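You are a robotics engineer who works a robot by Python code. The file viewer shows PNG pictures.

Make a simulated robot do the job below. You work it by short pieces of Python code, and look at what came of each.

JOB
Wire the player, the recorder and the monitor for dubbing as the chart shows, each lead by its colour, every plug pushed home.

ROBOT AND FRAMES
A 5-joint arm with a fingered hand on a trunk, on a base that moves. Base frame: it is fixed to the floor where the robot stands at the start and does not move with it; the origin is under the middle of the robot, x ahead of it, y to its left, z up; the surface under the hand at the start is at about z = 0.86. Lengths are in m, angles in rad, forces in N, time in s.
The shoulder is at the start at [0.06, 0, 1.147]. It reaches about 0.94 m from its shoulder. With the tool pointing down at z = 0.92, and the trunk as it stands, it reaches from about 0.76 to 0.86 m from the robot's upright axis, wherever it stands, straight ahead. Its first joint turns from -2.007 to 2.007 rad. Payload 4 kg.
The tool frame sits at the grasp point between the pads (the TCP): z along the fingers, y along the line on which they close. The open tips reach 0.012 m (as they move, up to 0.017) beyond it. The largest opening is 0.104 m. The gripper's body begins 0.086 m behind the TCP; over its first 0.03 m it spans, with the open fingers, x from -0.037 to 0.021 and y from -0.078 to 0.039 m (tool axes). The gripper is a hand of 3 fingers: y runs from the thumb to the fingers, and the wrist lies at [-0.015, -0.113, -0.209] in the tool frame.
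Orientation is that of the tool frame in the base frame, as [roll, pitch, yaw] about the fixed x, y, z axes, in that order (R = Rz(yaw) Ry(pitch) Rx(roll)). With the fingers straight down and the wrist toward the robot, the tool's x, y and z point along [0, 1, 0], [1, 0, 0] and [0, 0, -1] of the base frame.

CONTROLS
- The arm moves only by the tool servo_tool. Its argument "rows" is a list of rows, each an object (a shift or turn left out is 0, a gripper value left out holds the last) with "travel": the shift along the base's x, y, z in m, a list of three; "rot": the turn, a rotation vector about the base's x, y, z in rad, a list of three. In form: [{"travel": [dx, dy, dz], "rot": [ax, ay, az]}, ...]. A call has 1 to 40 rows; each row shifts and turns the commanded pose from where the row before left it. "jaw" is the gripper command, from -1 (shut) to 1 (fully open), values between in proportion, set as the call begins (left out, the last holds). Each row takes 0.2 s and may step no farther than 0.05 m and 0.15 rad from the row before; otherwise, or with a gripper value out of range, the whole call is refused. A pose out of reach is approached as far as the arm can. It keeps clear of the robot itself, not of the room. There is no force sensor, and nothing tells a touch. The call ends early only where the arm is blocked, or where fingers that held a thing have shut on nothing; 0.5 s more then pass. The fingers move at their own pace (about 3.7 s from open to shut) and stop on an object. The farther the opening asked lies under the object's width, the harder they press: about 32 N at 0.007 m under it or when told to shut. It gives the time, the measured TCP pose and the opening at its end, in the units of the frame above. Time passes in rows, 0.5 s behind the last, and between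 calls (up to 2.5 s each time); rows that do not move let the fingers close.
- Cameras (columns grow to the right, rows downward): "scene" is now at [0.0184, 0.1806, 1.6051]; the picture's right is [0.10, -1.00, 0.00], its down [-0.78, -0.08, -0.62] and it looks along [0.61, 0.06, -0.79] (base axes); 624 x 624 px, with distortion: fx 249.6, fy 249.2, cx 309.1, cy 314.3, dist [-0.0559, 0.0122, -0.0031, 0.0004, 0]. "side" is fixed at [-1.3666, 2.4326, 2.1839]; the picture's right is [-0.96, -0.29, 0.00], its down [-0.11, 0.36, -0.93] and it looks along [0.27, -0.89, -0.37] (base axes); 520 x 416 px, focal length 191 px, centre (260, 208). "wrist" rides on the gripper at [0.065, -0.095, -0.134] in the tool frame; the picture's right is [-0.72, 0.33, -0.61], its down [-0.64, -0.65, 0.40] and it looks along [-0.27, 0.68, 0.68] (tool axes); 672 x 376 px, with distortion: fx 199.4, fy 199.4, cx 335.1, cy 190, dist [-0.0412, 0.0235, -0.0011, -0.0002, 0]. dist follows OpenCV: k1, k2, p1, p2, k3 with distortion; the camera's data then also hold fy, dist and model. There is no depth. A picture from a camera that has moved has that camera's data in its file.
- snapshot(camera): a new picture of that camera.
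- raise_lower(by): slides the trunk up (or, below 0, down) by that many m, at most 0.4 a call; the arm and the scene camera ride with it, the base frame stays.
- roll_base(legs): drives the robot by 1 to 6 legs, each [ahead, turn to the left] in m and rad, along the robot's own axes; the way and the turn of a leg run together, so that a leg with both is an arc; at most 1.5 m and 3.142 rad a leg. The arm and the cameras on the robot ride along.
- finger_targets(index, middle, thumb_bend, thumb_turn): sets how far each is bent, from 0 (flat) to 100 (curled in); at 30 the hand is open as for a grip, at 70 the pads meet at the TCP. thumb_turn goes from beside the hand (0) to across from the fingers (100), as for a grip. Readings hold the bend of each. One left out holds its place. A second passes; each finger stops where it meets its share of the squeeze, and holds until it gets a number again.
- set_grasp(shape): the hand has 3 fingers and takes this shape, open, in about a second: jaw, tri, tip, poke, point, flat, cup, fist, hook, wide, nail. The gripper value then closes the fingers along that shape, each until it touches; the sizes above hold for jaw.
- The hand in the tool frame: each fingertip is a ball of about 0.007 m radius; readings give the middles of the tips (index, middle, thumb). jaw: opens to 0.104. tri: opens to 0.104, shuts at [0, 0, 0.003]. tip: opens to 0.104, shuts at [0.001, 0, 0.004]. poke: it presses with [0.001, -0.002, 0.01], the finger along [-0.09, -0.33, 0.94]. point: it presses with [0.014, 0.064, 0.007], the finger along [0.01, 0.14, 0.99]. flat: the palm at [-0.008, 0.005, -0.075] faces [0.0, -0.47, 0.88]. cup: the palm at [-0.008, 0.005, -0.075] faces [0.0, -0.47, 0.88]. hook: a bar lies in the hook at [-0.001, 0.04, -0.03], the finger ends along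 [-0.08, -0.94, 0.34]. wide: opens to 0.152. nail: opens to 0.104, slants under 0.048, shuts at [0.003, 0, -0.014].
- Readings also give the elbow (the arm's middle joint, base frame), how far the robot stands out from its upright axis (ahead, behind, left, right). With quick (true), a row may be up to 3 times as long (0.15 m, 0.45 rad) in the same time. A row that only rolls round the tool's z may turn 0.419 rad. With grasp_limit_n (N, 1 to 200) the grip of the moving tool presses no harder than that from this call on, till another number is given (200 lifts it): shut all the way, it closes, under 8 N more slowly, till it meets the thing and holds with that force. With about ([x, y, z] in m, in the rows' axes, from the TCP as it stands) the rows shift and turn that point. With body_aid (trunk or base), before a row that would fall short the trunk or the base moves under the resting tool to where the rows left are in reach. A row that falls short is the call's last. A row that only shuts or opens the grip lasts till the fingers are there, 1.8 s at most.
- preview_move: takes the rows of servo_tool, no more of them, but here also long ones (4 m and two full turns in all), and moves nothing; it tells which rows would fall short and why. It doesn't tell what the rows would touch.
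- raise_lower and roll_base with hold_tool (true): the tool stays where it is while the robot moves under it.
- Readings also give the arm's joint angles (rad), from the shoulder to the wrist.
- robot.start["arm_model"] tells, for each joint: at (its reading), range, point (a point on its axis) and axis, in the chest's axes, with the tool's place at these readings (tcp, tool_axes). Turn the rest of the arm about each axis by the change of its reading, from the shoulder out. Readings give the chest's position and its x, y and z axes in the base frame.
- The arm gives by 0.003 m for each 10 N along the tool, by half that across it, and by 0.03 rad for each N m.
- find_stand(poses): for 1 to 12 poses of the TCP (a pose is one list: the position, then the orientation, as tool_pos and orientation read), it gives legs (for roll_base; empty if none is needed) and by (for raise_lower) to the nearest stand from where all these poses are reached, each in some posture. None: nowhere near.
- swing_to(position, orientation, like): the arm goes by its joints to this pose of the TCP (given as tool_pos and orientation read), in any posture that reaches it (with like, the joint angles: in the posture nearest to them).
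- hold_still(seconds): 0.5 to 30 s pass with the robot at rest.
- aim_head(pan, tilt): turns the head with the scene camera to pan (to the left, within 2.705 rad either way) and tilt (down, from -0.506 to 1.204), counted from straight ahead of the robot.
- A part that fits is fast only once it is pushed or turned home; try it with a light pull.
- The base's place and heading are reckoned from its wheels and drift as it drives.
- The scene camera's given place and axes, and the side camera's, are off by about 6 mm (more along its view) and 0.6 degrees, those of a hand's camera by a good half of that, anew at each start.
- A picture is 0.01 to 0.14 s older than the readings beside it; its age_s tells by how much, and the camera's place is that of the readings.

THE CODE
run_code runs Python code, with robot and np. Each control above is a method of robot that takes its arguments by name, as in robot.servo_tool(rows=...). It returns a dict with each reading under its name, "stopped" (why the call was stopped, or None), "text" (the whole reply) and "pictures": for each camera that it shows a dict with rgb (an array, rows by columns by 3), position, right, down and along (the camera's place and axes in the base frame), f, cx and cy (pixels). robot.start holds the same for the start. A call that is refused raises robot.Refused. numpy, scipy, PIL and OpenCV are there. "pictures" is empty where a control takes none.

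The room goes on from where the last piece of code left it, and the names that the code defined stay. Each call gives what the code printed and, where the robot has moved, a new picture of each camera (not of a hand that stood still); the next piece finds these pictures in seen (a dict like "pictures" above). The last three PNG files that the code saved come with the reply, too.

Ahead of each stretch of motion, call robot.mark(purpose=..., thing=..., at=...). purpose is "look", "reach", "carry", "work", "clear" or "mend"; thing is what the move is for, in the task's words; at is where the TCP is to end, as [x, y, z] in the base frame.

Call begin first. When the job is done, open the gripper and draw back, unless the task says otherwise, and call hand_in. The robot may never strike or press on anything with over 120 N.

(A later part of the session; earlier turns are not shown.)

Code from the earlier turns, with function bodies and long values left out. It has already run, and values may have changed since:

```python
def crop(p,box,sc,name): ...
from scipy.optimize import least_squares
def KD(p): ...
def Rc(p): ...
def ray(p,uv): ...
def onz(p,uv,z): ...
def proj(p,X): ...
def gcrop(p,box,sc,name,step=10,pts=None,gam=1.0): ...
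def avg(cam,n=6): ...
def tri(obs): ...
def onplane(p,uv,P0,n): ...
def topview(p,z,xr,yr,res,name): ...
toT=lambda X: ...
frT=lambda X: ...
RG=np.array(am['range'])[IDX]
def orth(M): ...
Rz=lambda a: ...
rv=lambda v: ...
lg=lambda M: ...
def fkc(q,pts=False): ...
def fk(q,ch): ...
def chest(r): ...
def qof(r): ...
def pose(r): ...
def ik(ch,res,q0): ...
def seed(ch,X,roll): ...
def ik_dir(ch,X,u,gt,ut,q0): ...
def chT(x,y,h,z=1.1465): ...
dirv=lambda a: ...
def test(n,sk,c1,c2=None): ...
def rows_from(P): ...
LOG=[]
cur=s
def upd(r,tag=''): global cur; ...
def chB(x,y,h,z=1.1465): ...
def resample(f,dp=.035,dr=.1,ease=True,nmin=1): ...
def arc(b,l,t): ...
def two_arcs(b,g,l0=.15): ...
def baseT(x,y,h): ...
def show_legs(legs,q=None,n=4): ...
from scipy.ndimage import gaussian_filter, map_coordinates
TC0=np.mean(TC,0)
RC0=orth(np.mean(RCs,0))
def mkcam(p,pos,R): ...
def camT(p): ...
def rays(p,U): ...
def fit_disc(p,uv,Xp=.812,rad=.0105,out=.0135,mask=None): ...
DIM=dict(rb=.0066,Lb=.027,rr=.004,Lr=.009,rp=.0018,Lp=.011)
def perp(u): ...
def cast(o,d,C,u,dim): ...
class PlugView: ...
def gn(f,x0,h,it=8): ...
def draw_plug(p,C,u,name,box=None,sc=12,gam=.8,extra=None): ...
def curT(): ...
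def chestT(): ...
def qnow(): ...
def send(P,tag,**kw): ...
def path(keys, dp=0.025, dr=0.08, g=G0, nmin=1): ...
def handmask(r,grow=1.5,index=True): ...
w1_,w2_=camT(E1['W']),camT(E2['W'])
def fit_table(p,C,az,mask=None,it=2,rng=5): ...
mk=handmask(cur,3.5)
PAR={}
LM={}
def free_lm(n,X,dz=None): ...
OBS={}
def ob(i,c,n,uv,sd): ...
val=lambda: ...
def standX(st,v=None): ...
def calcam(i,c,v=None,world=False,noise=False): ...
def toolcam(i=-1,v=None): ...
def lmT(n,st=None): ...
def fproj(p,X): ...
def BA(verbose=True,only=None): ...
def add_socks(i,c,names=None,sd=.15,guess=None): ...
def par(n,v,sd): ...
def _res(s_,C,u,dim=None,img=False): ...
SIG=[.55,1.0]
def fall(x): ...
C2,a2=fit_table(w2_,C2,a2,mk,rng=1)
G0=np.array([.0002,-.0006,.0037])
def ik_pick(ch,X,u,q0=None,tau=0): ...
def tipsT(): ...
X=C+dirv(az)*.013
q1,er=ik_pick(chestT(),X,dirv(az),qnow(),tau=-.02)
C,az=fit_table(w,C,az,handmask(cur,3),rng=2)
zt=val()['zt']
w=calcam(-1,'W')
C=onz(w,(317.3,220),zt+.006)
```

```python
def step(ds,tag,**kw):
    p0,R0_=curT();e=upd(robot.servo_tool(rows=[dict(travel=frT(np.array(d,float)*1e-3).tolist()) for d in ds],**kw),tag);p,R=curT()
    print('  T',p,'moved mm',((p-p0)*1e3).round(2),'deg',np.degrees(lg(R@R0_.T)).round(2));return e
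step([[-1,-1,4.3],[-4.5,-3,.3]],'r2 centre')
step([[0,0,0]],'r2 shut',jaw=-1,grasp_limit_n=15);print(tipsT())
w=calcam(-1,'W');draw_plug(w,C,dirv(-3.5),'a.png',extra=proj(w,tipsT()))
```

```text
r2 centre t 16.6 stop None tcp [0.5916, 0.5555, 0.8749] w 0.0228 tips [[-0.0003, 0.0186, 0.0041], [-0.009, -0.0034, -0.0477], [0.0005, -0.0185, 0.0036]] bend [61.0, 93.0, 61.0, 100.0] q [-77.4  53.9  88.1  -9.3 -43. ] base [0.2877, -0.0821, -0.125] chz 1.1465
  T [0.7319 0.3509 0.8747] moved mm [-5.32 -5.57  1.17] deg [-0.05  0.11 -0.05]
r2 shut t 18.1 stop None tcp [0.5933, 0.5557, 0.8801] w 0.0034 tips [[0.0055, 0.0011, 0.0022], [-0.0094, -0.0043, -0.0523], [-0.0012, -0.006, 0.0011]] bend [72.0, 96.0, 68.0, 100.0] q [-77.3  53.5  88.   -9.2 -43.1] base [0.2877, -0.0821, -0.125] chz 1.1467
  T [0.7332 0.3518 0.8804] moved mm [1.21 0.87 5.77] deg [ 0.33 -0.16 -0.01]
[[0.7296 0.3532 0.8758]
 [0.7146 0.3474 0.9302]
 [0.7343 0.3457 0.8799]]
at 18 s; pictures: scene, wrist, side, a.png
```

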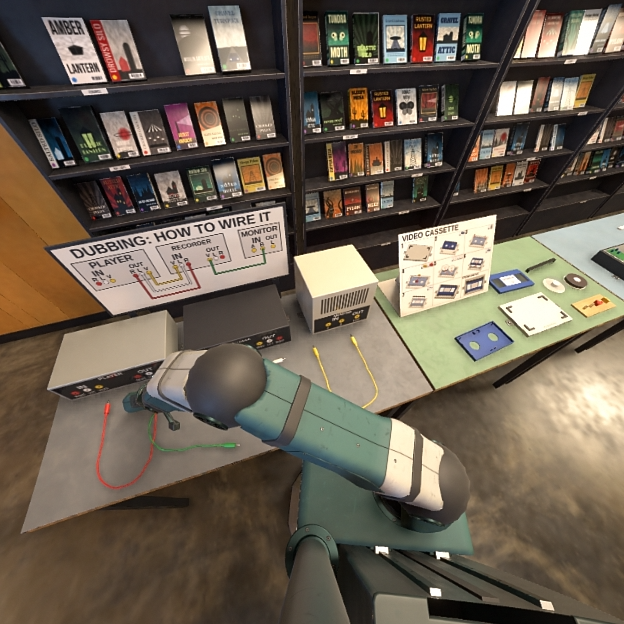

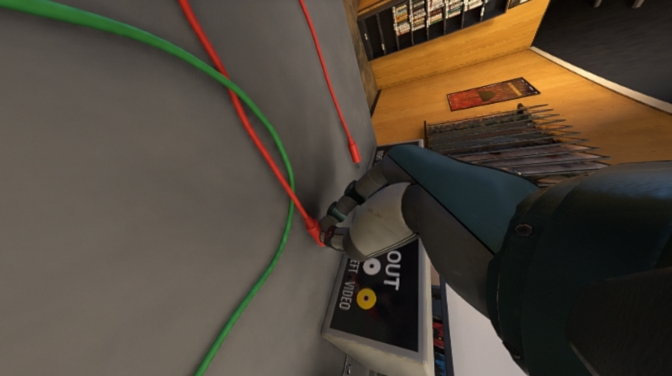

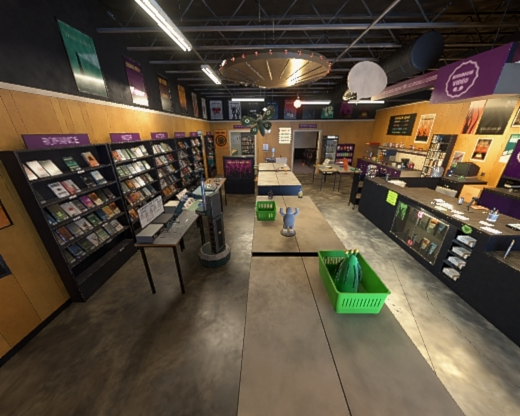

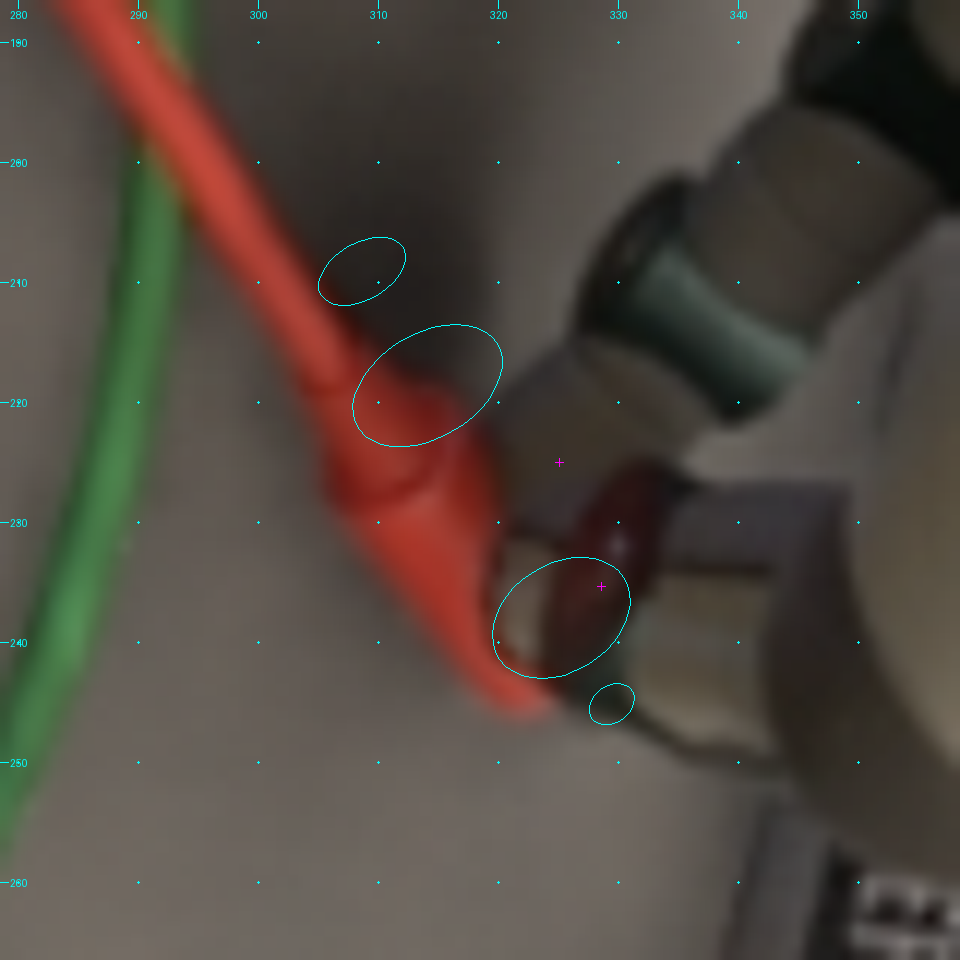

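```python
robot.mark(purpose='mend',thing='red lead, right plug',at=frT([.728,.352,.89]).tolist())
step([[-1,0,6],[-2,0,8],[-2,0,6]],'r2 up',jaw=-.4)
e=upd(robot.set_grasp(shape='nail'),'nail')
w=calcam(-1,'W');gcrop(w,(270,160,390,320),7,'a.png',10,gam=.7,pts=proj(w,tipsT()))
```

```text
r2 up t 19.2 stop None tcp [0.5891, 0.5529, 0.8934] w 0.0289 tips [[-0.0004, 0.0217, 0.005], [-0.0092, -0.0046, -0.048], [0.0003, -0.0227, 0.0031]] bend [58.0, 93.0, 58.0, 100.0] q [-77.5  51.1  89.8  -8.5 -42.9] base [0.2877, -0.0821, -0.125] chz 1.1466
  T [0.7276 0.3508 0.8939] moved mm [-5.54 -0.98 13.48] deg [-0.03  0.12  0.12]
nail t 20.1 stop None tcp [0.5889, 0.553, 0.8934] w 0.0976 tips [[-0.0005, 0.0583, 0.0031], [-0.0095, -0.004, -0.0471], [0.0004, -0.0592, 0.0025]] bend [31.0, 93.0, 34.0, 97.0] q [-77.5  51.1  89.8  -8.5 -42.9] base [0.2877, -0.0821, -0.125] chz 1.1466
at 21 s; pictures: scene, wrist, side, a.png
```

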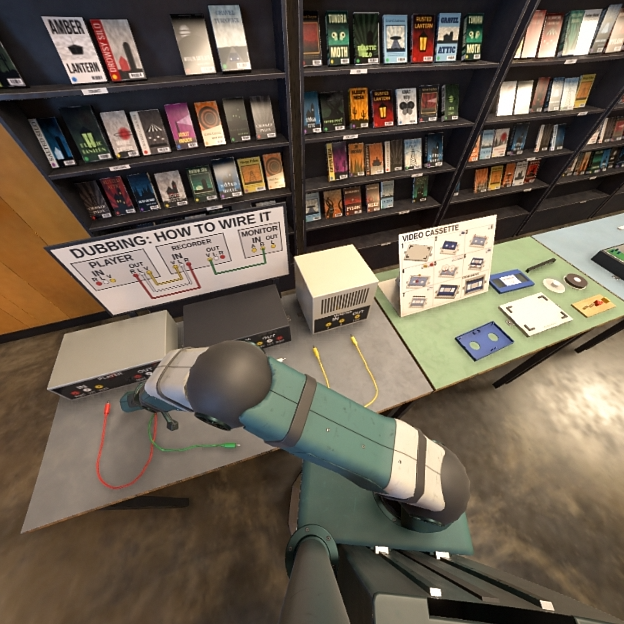

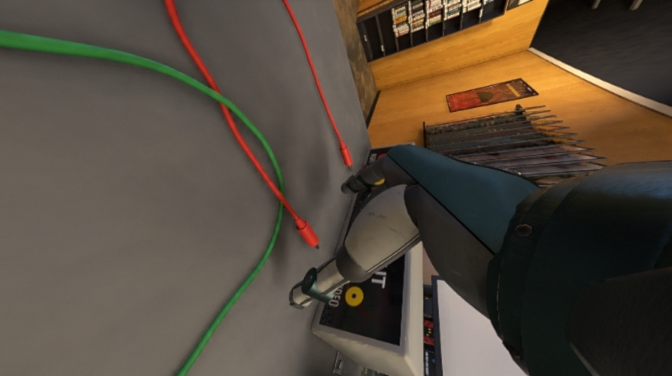

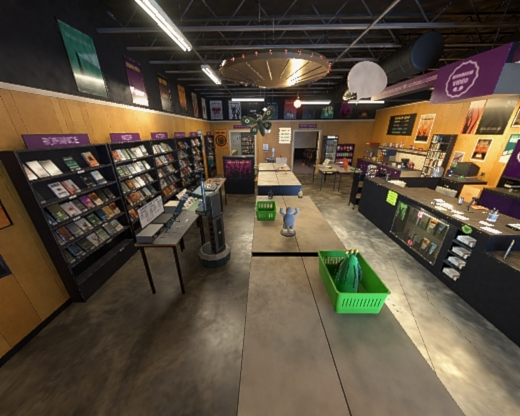

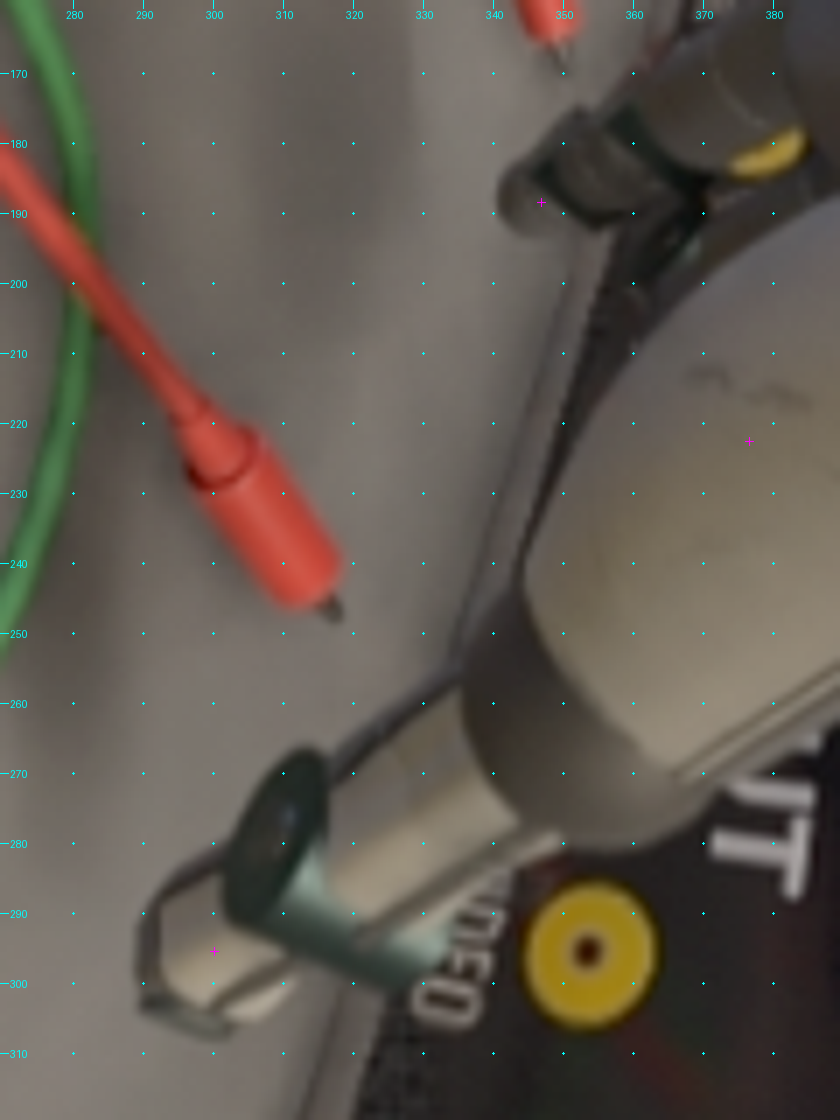

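```python
step([[0,0,0]],'nail narrow',jaw=-.55)
w=calcam(-1,'W');gcrop(w,(290,170,390,290),9,'a.png',10,gam=.6,pts=proj(w,tipsT()))
print(cur['text'])
```

```text
nail narrow t 24.7 stop None tcp [0.5889, 0.5529, 0.8934] w 0.0235 tips [[0.0018, 0.0179, -0.0138], [-0.0095, -0.004, -0.0471], [0.003, -0.0203, -0.0152]] bend [72.0, 93.0, 50.0, 100.0] q [-77.5  51.1  89.8  -8.5 -42.9] base [0.2877, -0.0821, -0.125] chz 1.1466
  T [0.7274 0.3508 0.8939] moved mm [0. 0. 0.] deg [ 0. -0. -0.]
time: 24.7
tool_pos: [0.5889, 0.5529, 0.8934]
orientation: [3.112, 0.527, -2.925]
gripper_width: 0.0235
shape: nail
bend: [72.0, 93.0, 50.0, 100.0]
fingertips: [[0.0018, 0.0179, -0.0138], [-0.0095, -0.004, -0.0471], [0.003, -0.0203, -0.0152]]
joint angles: [-1.353, 0.892, 0.0, 1.567, 0.0, -0.148, -0.749]
elbow: [0.4429, 0.1796, 1.3308]
joints allow a turn about the tool's z of: [0.0, 0.0]
trunk travel left (down, up): [-0.66, 0.33]
robot x, y, heading: [0.2877, -0.0821, -0.125]
stands out: [0.286, 0.286, 0.722, 0.326]
chest position: [0.2832, -0.0848, 1.1466]
chest axes: [[0.9921, -0.1254, 0.0], [0.1254, 0.9921, -0.0003], [0.0, 0.0003, 1.0]]
head pan, tilt: [0.099, 0.906]
at 25 s; pictures: scene, wrist, side, a.png
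```

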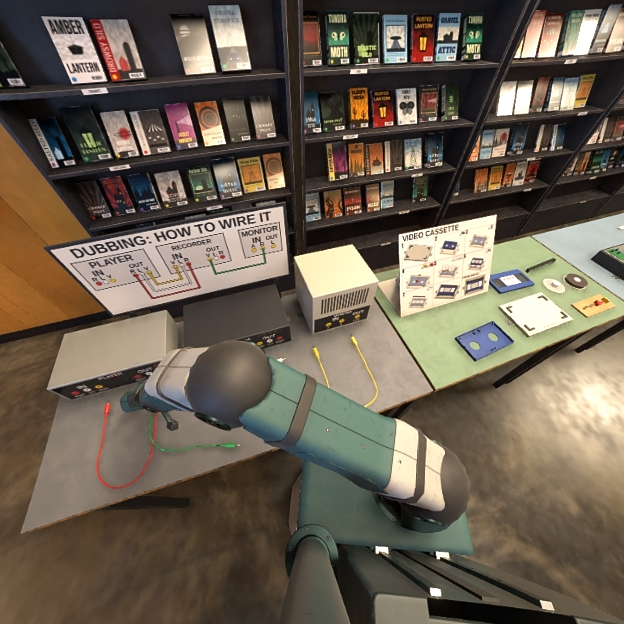

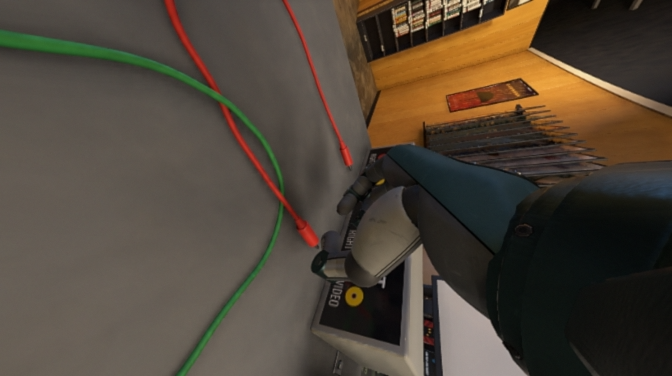

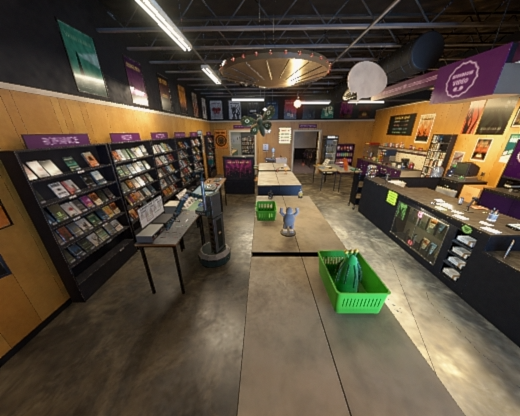

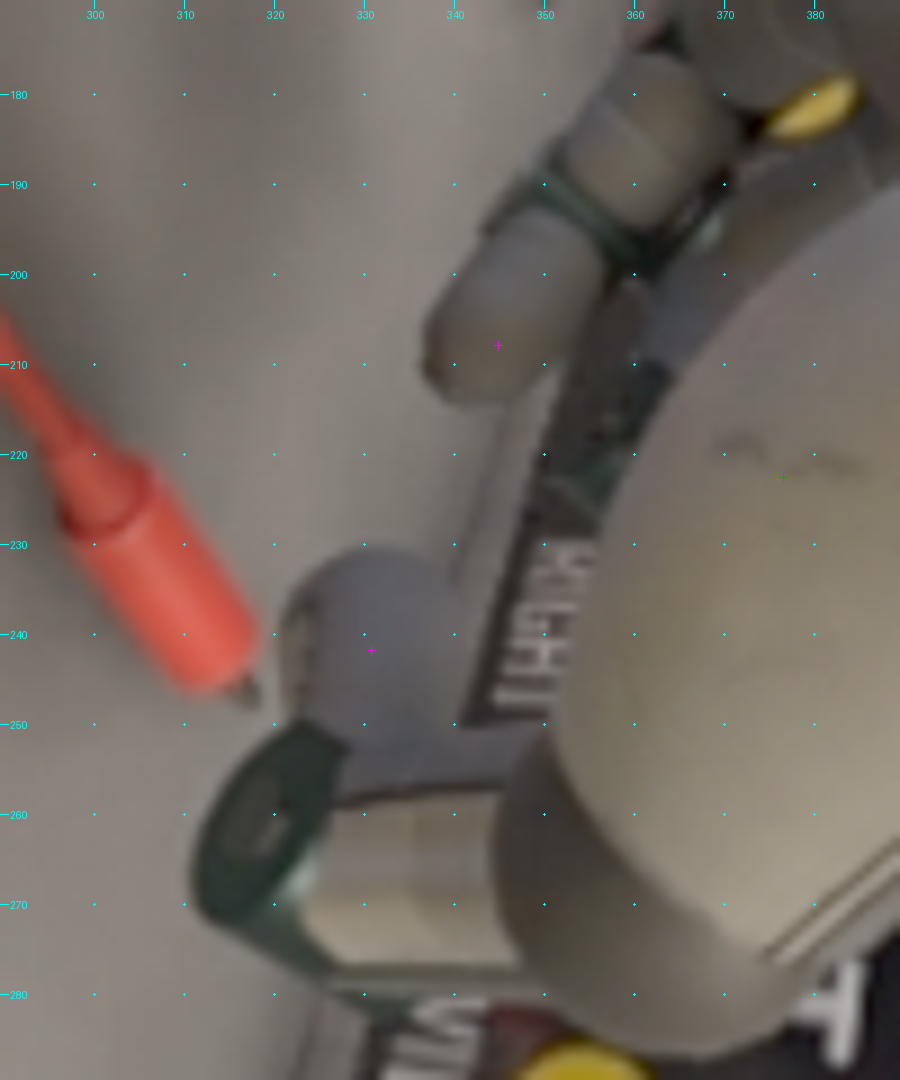

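```python
def greenness(p):
    a=p['rgb'].astype(float);return (a[...,1]-a[...,0])/(a[...,1]+a[...,0]+10)
def profile_edges(p,P,n,half=.012):
    t=np.linspace(-half,half,161);uv=proj(p,P+t[:,None]*n);g=map_coordinates(greenness(p),[uv[:,1],uv[:,0]],order=1);lo=np.median(np.r_[g[:10],g[-10:]]);m=g>lo+.5*(g.max()-lo)
    return uv[m][0],uv[m][-1]
cams={i:calcam(i,'W',noise=True) for i in(2,3,4)}
for uvs in [((60,141),(100,136)),((100,136),(140,134)),((80,357),(110,332)),((120,325),(150,300)),((160,292),(190,265)),((190,265),(210,249))]:
    A,B=[onz(cams[2],u,.865) for u in uvs];d=(B-A)/np.linalg.norm(B-A);n=perp(d)[0];P=(A+B)/2
    M=[];bb=[]
    try:
        for i in cams:
            uv=proj(cams[i],P)
            if not(15<uv[0] and 15<uv[1]<360):continue
            for sg,uv in zip((-1,1),profile_edges(cams[i],P,n)):
                N=np.cross(ray(cams[i],uv),d);N/=np.linalg.norm(N);N*=np.sign(N@n);M.append([N@n,N[2],sg]);bb.append(N@(cams[i]['position']-P))
        x=np.linalg.lstsq(np.array(M),np.array(bb),rcond=None)[0];print(P,len(M),'z',.865+x[1],'r',x[2])
    except Exception as ex:print(ex)
tc=toolcam()
for nm,uv,x in [('thumb IP near disc',(318.5,261.5),.011),('idx DIP',(353,194),.004),('idx PIP',(367,178),.006),('nail near edge',(323,236),.007),('nail near edge',(323,249),.007),('idx nail',(337,211),.002),('open nail',(296,305),0),('open nail a',(289.5,302.5),.004),('open nail b',(302,307.5),-.004),('open IP disc',(309,278),.009)]:print(nm,onplane(tc,uv,np.array([x,0,0]),np.array([1.,0,0])))
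w=calcam(-1,'W');Cn,azn=fit_table(w,onz(w,(301,225),.868),-3,rng=2);draw_plug(w,Cn,dirv(azn),'a.png')
gcrop(w,(305,220,350,265),20,'b.png',5,gam=.7)
gcrop(LOG[6]['W'],(300,200,360,260),16,'c.png',5,gam=.5)
```

```text
[0.5681 0.2984 0.865 ] 2 z 0.8650346911482334 r 0.002097165195093306
[0.5741 0.3171 0.865 ] 4 z 0.8616546244307888 r 0.002047370204491681
[0.6835 0.2111 0.865 ] 2 z 0.8647515790937421 r 0.00195894275069939
[0.6877 0.2321 0.865 ] 2 z 0.8648479288763162 r 0.0020191392203867046
[0.693  0.2634 0.865 ] 6 z 0.8641771556981983 r 0.0019159342202153772
[0.6973 0.2889 0.865 ] 6 z 0.8639903311615084 r 0.0018723780871971341
thumb IP near disc [ 0.011  -0.0438 -0.0249]
idx DIP [ 0.004   0.0293 -0.0226]
idx PIP [ 0.006   0.0384 -0.0397]
nail near edge [ 0.007  -0.0149 -0.0065]
nail near edge [ 0.007  -0.0295 -0.0157]
idx nail [ 0.002   0.0196 -0.0016]
open nail [ 0.     -0.0655  0.0032]
open nail a [ 0.004  -0.0657  0.0059]
open nail b [-0.004  -0.0654  0.0013]
open IP disc [ 0.009  -0.0532 -0.0175]
plug [0.7175 0.348  0.868 ] -0.4 [0.0536 0.0488 0.0739] 4.42
at 25 s; pictures: a.png, b.png, c.png
```

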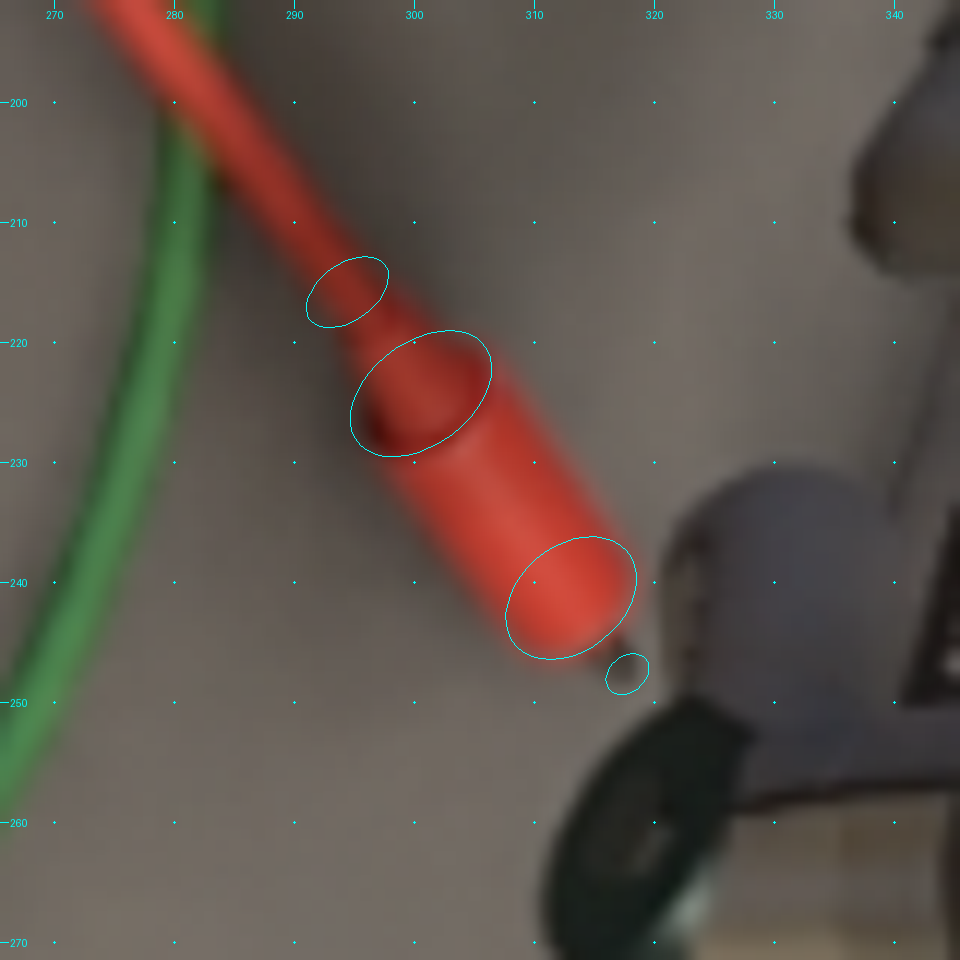

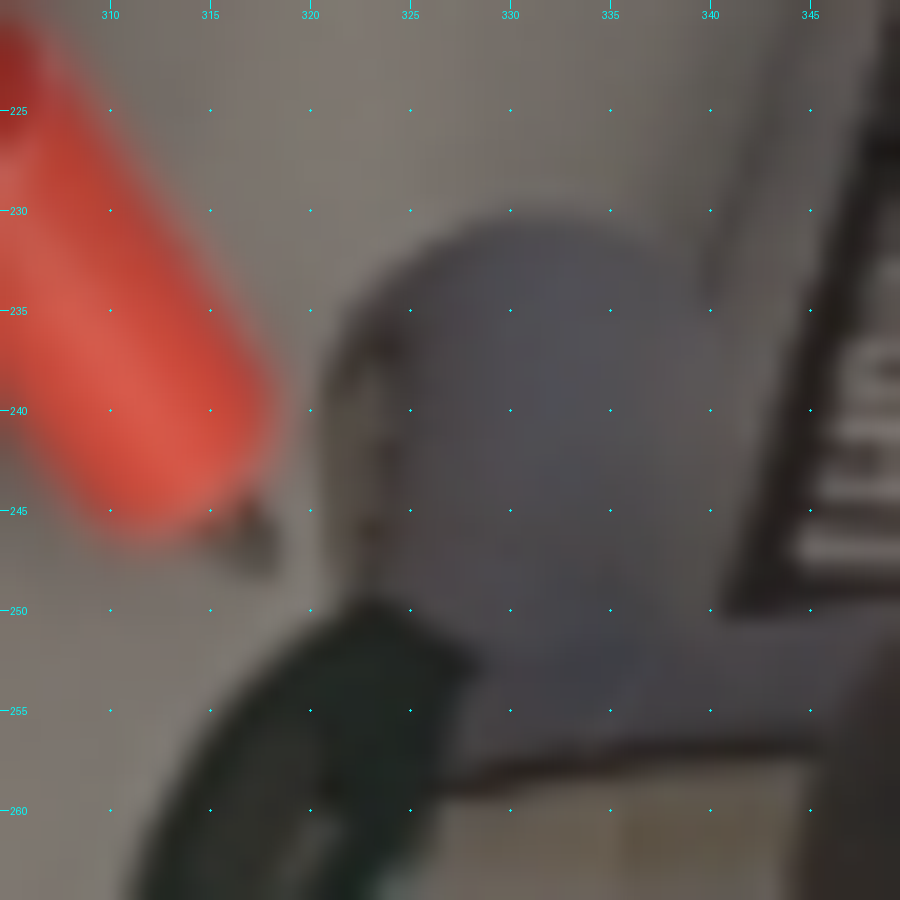

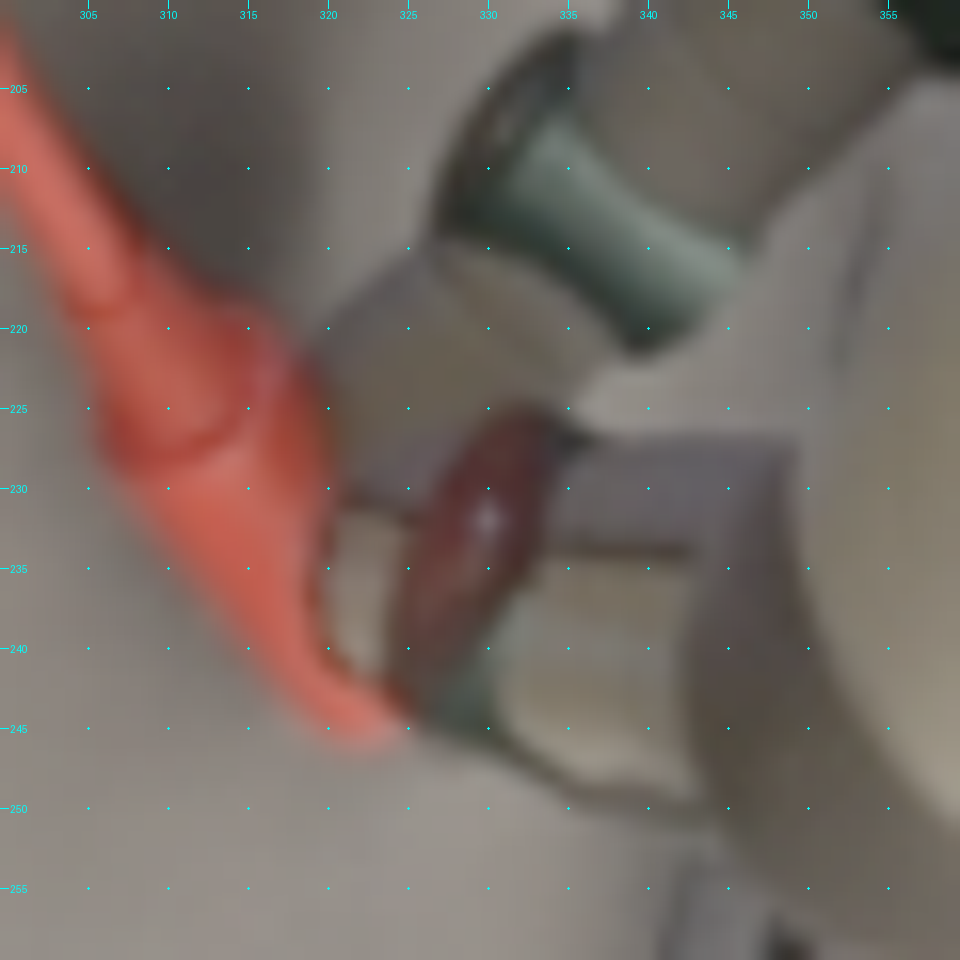

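```python
PAR['zt']=[.862,.862,.001];zt=.862
G0=np.array([.0024,-.0006,-.0145])
_path=path
def path(keys,dp=.025,dr=.08,nmin=1): return _path(keys,dp,dr,G0,nmin)
X=Cn+dirv(azn)*.013;X[2]=zt+.0085
q1,er=ik_pick(chestT(),X,dirv(azn),qnow(),tau=.012);print(np.degrees(q1),er,X)
robot.mark(purpose='reach',thing='red lead, right plug',at=frT(fk(q1,chestT())[0]).tolist())
e=send(path([q1],dp=.009),'r2 nail down');print(tipsT())
w=calcam(-1,'W');draw_plug(w,Cn,dirv(azn),'a.png',extra=proj(w,tipsT()),gam=.6)
```

```text
[-76.7012  56.0633  87.5482 -12.0993 -49.6606] 5.623390795195651e-14 [0.7305 0.3479 0.8705]
r2 nail down t 26.3 stop None tcp [0.6022, 0.5546, 0.8604] w 0.024 tips [[0.0023, 0.0187, -0.0141], [-0.0095, -0.004, -0.0471], [0.003, -0.0203, -0.0152]] bend [72.0, 93.0, 50.0, 100.0] q [-76.9  56.   87.7 -12.4 -49.3] base [0.2877, -0.0821, -0.125] chz 1.1466
  n 5 T [0.7407 0.3479 0.8609] err mm [-0.03 -0.38  0.96] deg [0.34 0.18 0.18]
[[0.7309 0.3667 0.8711]
 [0.7218 0.3442 0.9051]
 [0.7295 0.3277 0.8718]]
at 26 s; pictures: scene, wrist, side, a.png
```

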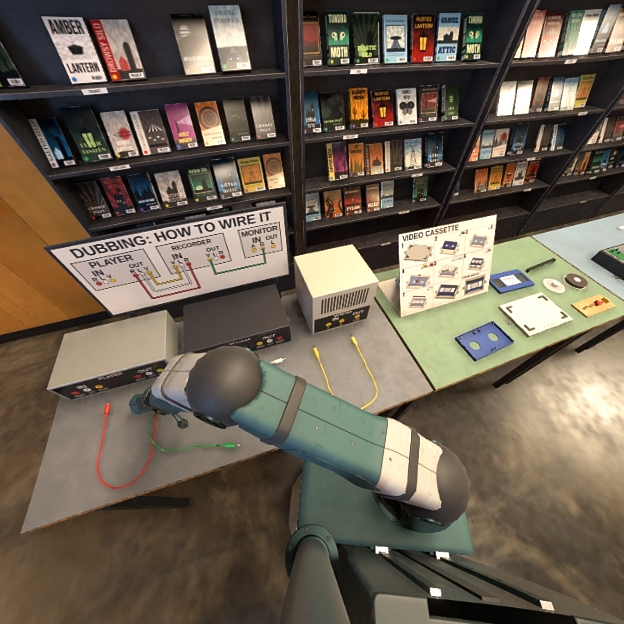

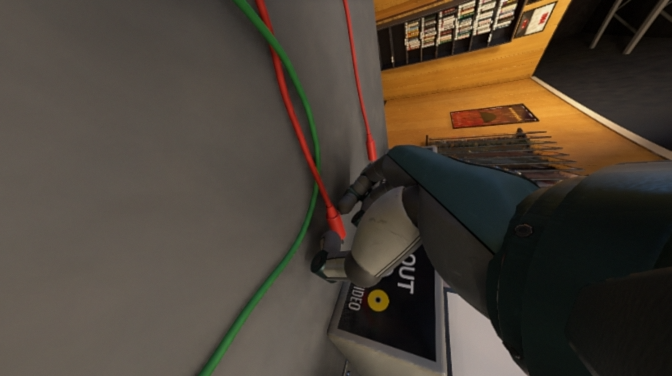

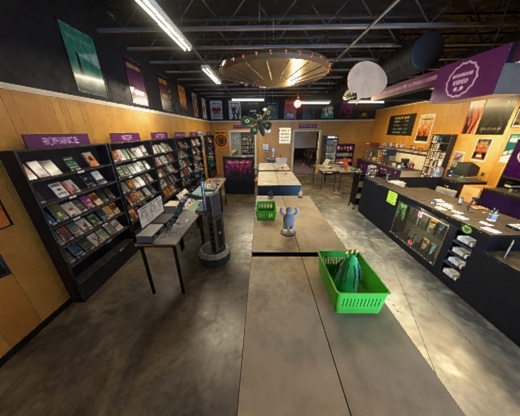

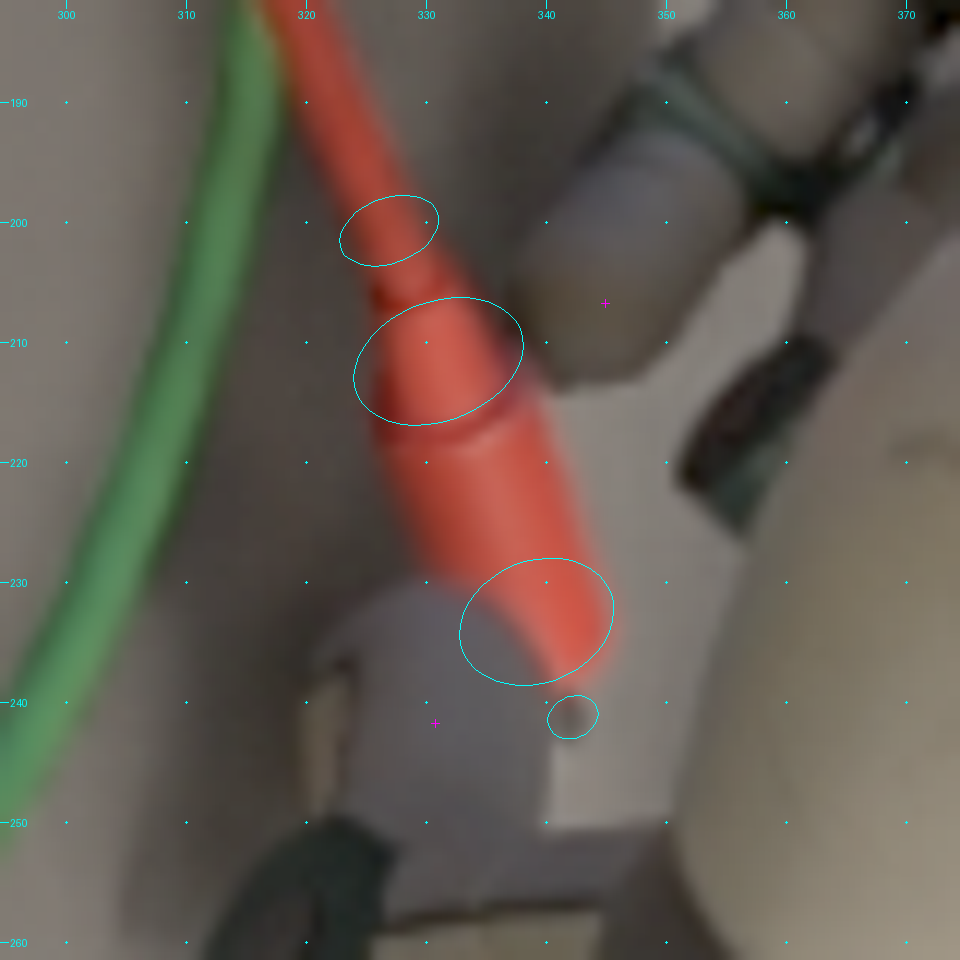

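```python
step([[0,0,0]],'r2 nail shut',jaw=-1,grasp_limit_n=5);print(tipsT())
w=calcam(-1,'W');draw_plug(w,Cn,dirv(azn),'a.png',extra=proj(w,tipsT()),gam=.6)
```

```text
r2 nail shut t 27.8 stop None tcp [0.6022, 0.5547, 0.8607] w 0.0069 tips [[0.0044, 0.0088, -0.0133], [-0.0094, -0.0041, -0.0517], [0.0027, -0.0134, -0.0146]] bend [75.0, 96.0, 50.0, 100.0] q [-76.9  56.   87.8 -12.4 -49.3] base [0.2877, -0.0821, -0.125] chz 1.1466
  T [0.7407 0.3479 0.8612] moved mm [ 0.02 -0.02  0.3 ] deg [ 0.02  0.01 -0.02]
[[0.7296 0.3568 0.8696]
 [0.7191 0.3441 0.9091]
 [0.7302 0.3346 0.8718]]
at 28 s; pictures: scene, wrist, side, a.png
```

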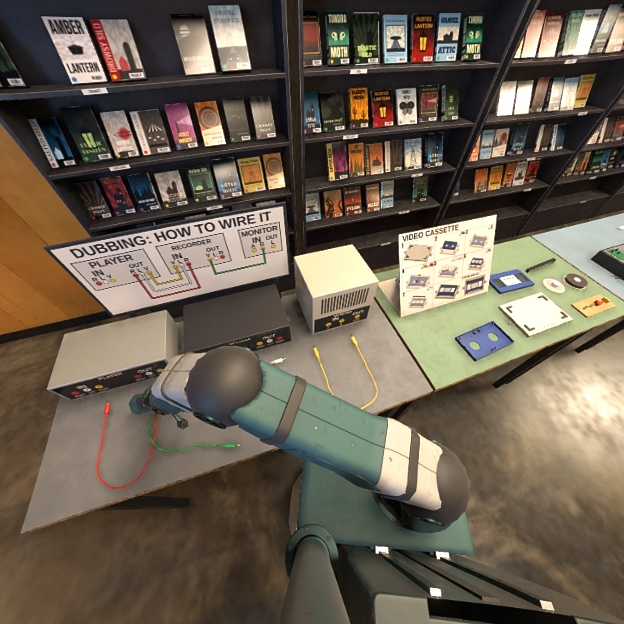

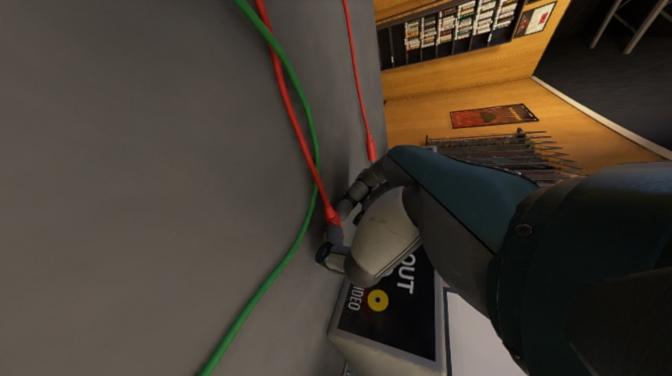

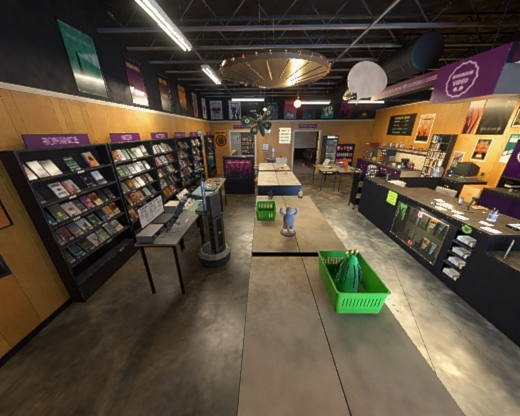

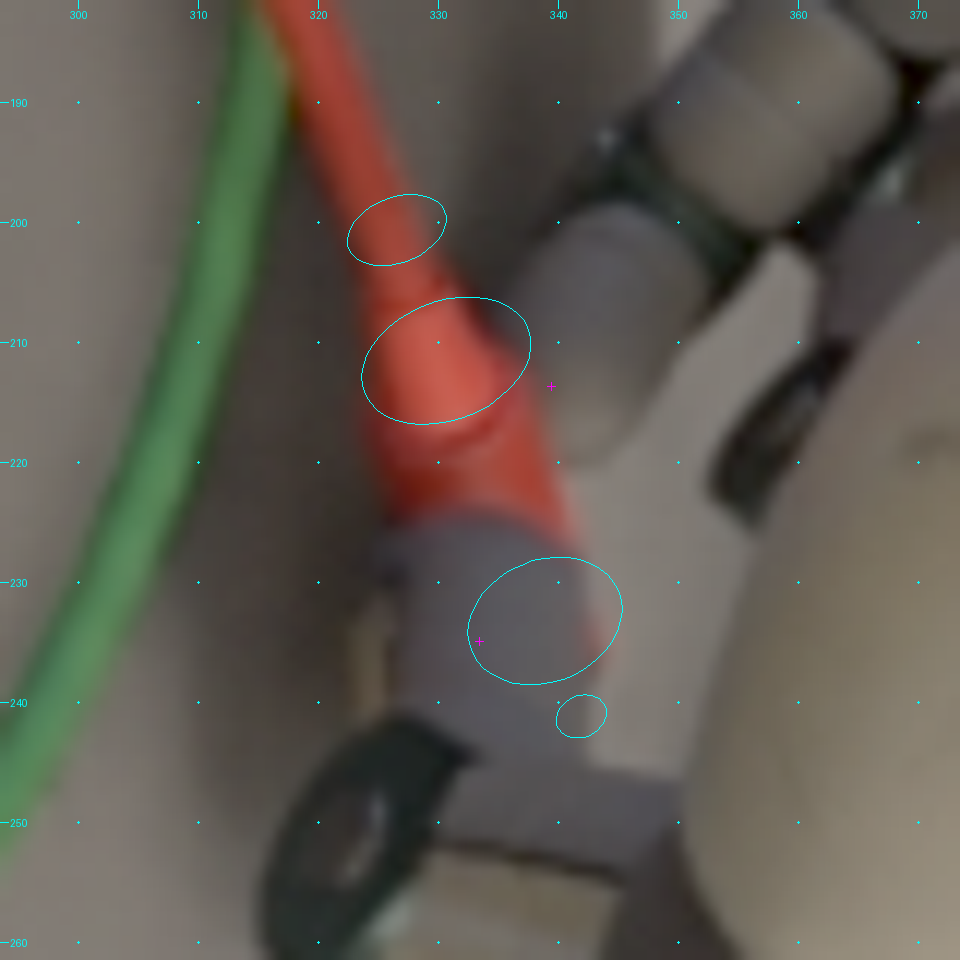

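```python
robot.mark(purpose='carry',thing='red lead, right plug (off the green lead)',at=frT([.58,.2,.88]).tolist())
step([[0,0,6],[-1,0,8],[-3,0,8],[-6,-2,8]],'r2 lift');print(tipsT())
w=calcam(-1,'W');gcrop(w,(294,182,374,262),12,'a.png',10,gam=.7,pts=proj(w,tipsT()))
```

```text
r2 lift t 29.2 stop None tcp [0.5936, 0.549, 0.8888] w 0.0066 tips [[0.0044, 0.0088, -0.0133], [-0.0095, -0.003, -0.0571], [0.0027, -0.0134, -0.0146]] bend [75.0, 100.0, 50.0, 100.0] q [-77.3  51.2  91.3 -11.2 -49. ] base [0.2877, -0.0821, -0.125] chz 1.1466
  T [0.7309 0.3447 0.8899] moved mm [-9.82 -3.21 28.7 ] deg [0.1  0.12 0.19]
[[0.7198 0.3535 0.8984]
 [0.7064 0.3419 0.9424]
 [0.7204 0.3313 0.9005]]
at 29 s; pictures: scene, wrist, side, a.png
```

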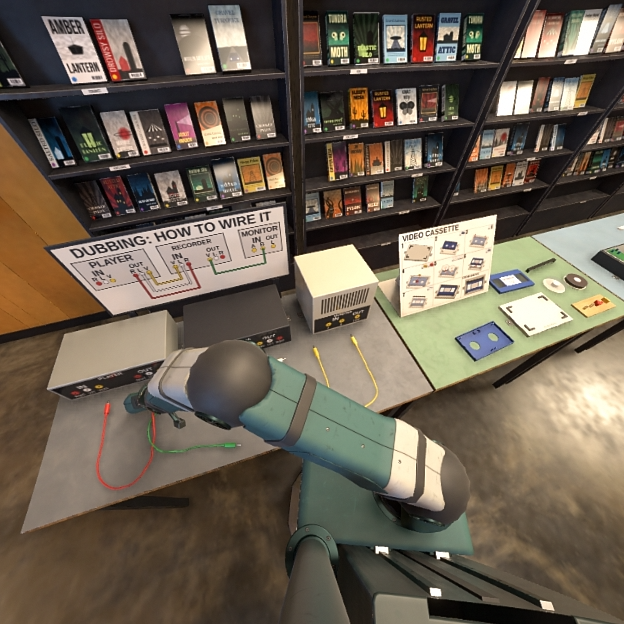

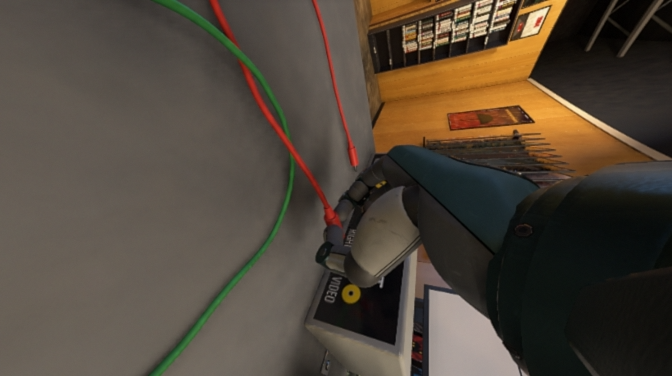

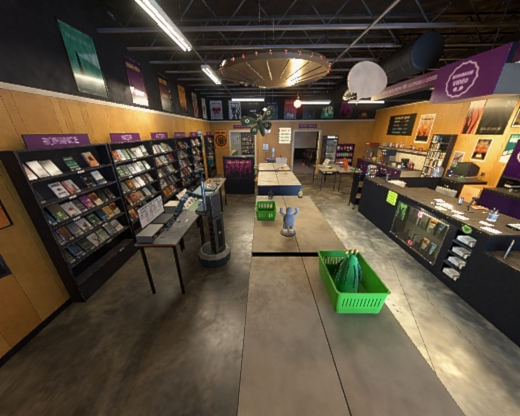

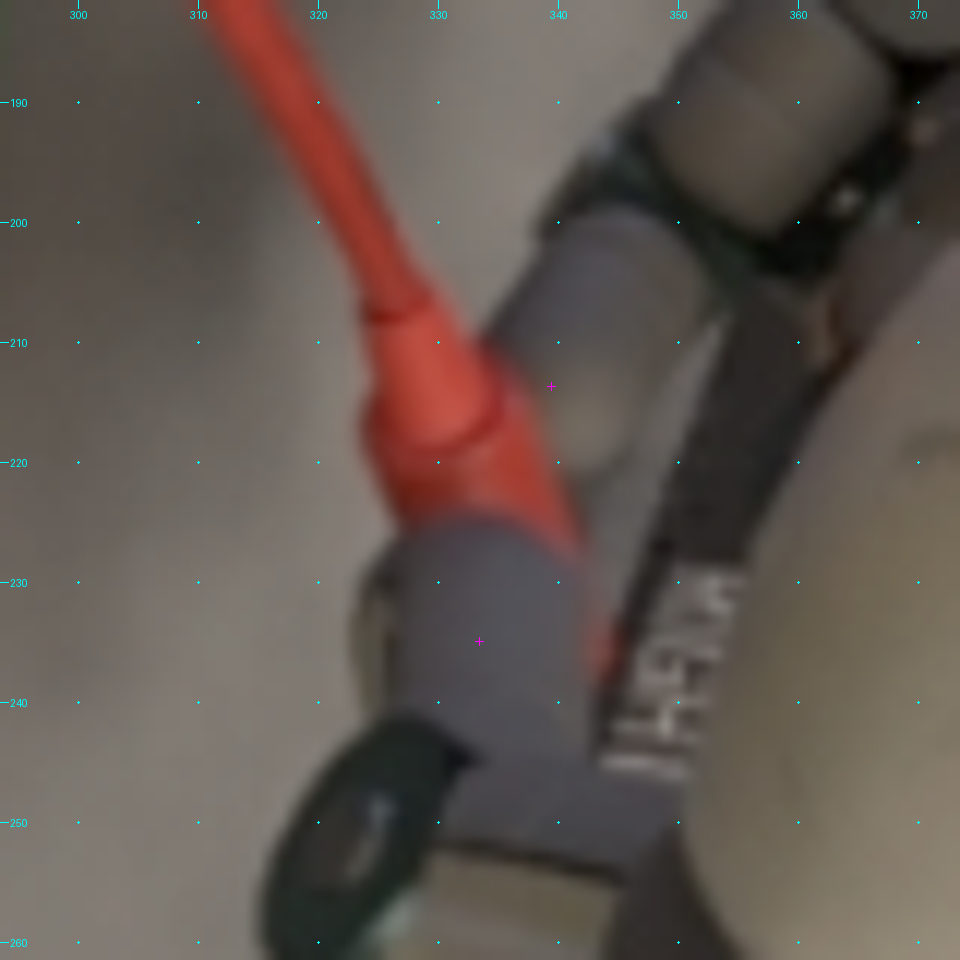

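```python
p,R=fk(q1,chestT());ut=R.T@dirv(azn);print(ut)
def ik_vert(X,az,ut,pitch=90,q0=None):
    ch=chestT();a=perp(dirv(az))[0]
    def rs(p,R):
        u=R@ut;return np.r_[p+R@G0-X,.3*np.arctan2(u@a,u@dirv(az))]
    o=least_squares(lambda q:np.r_[rs(*fk(q,ch)),.3*(q[1:4].sum()-np.radians(90+pitch))],qnow() if q0 is None else q0,bounds=(RG[:,0],RG[:,1]));return o.x,np.linalg.norm(o.fun)
qa,er=ik_vert(np.array([.69,.285,.905]),-28,ut,62);print(np.degrees(qa),er)
qb,er=ik_vert(np.array([.625,.225,.897]),-58,ut,85,qa);print(np.degrees(qb),er)
e=send(path([qa,qb],dp=.02,dr=.1),'r2 over')
sc=calcam(-1,'S');topview(sc,zt+.003,(.42,.86),(-.05,.68),.0007,'b.png')
w=calcam(-1,'W');gcrop(w,(294,182,374,262),12,'a.png',10,gam=.7,pts=proj(w,tipsT()))
```

```text
[-0.8212 -0.      0.5707]
[-74.5885  46.3691  91.1982  14.4328 -20.9134] 2.2065869841879243e-08
[-74.7392  45.4891  91.9168  37.5941  -2.0679] 8.398214767960126e-14
r2 over t 31.2 stop stopped in row 9: the held thing left the tool; the commanded pose is now the measured one tcp [0.5701, 0.4653, 0.8911] w 0.0 tips [[0.0039, 0.0052, -0.0133], [-0.0087, -0.0036, -0.0477], [0.0017, -0.0066, -0.0152]] bend [76.0, 93.0, 50.0, 100.0] q [-74.7  45.9  91.1  18.7 -16.9] base [0.2877, -0.0821, -0.125] chz 1.1466
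  n 14 T [0.6832 0.2713 0.8916] err mm [60.7  53.47  7.22] deg [ 12.37 -15.09  14.49]
at 31 s; pictures: scene, wrist, side, b.png, a.png
```

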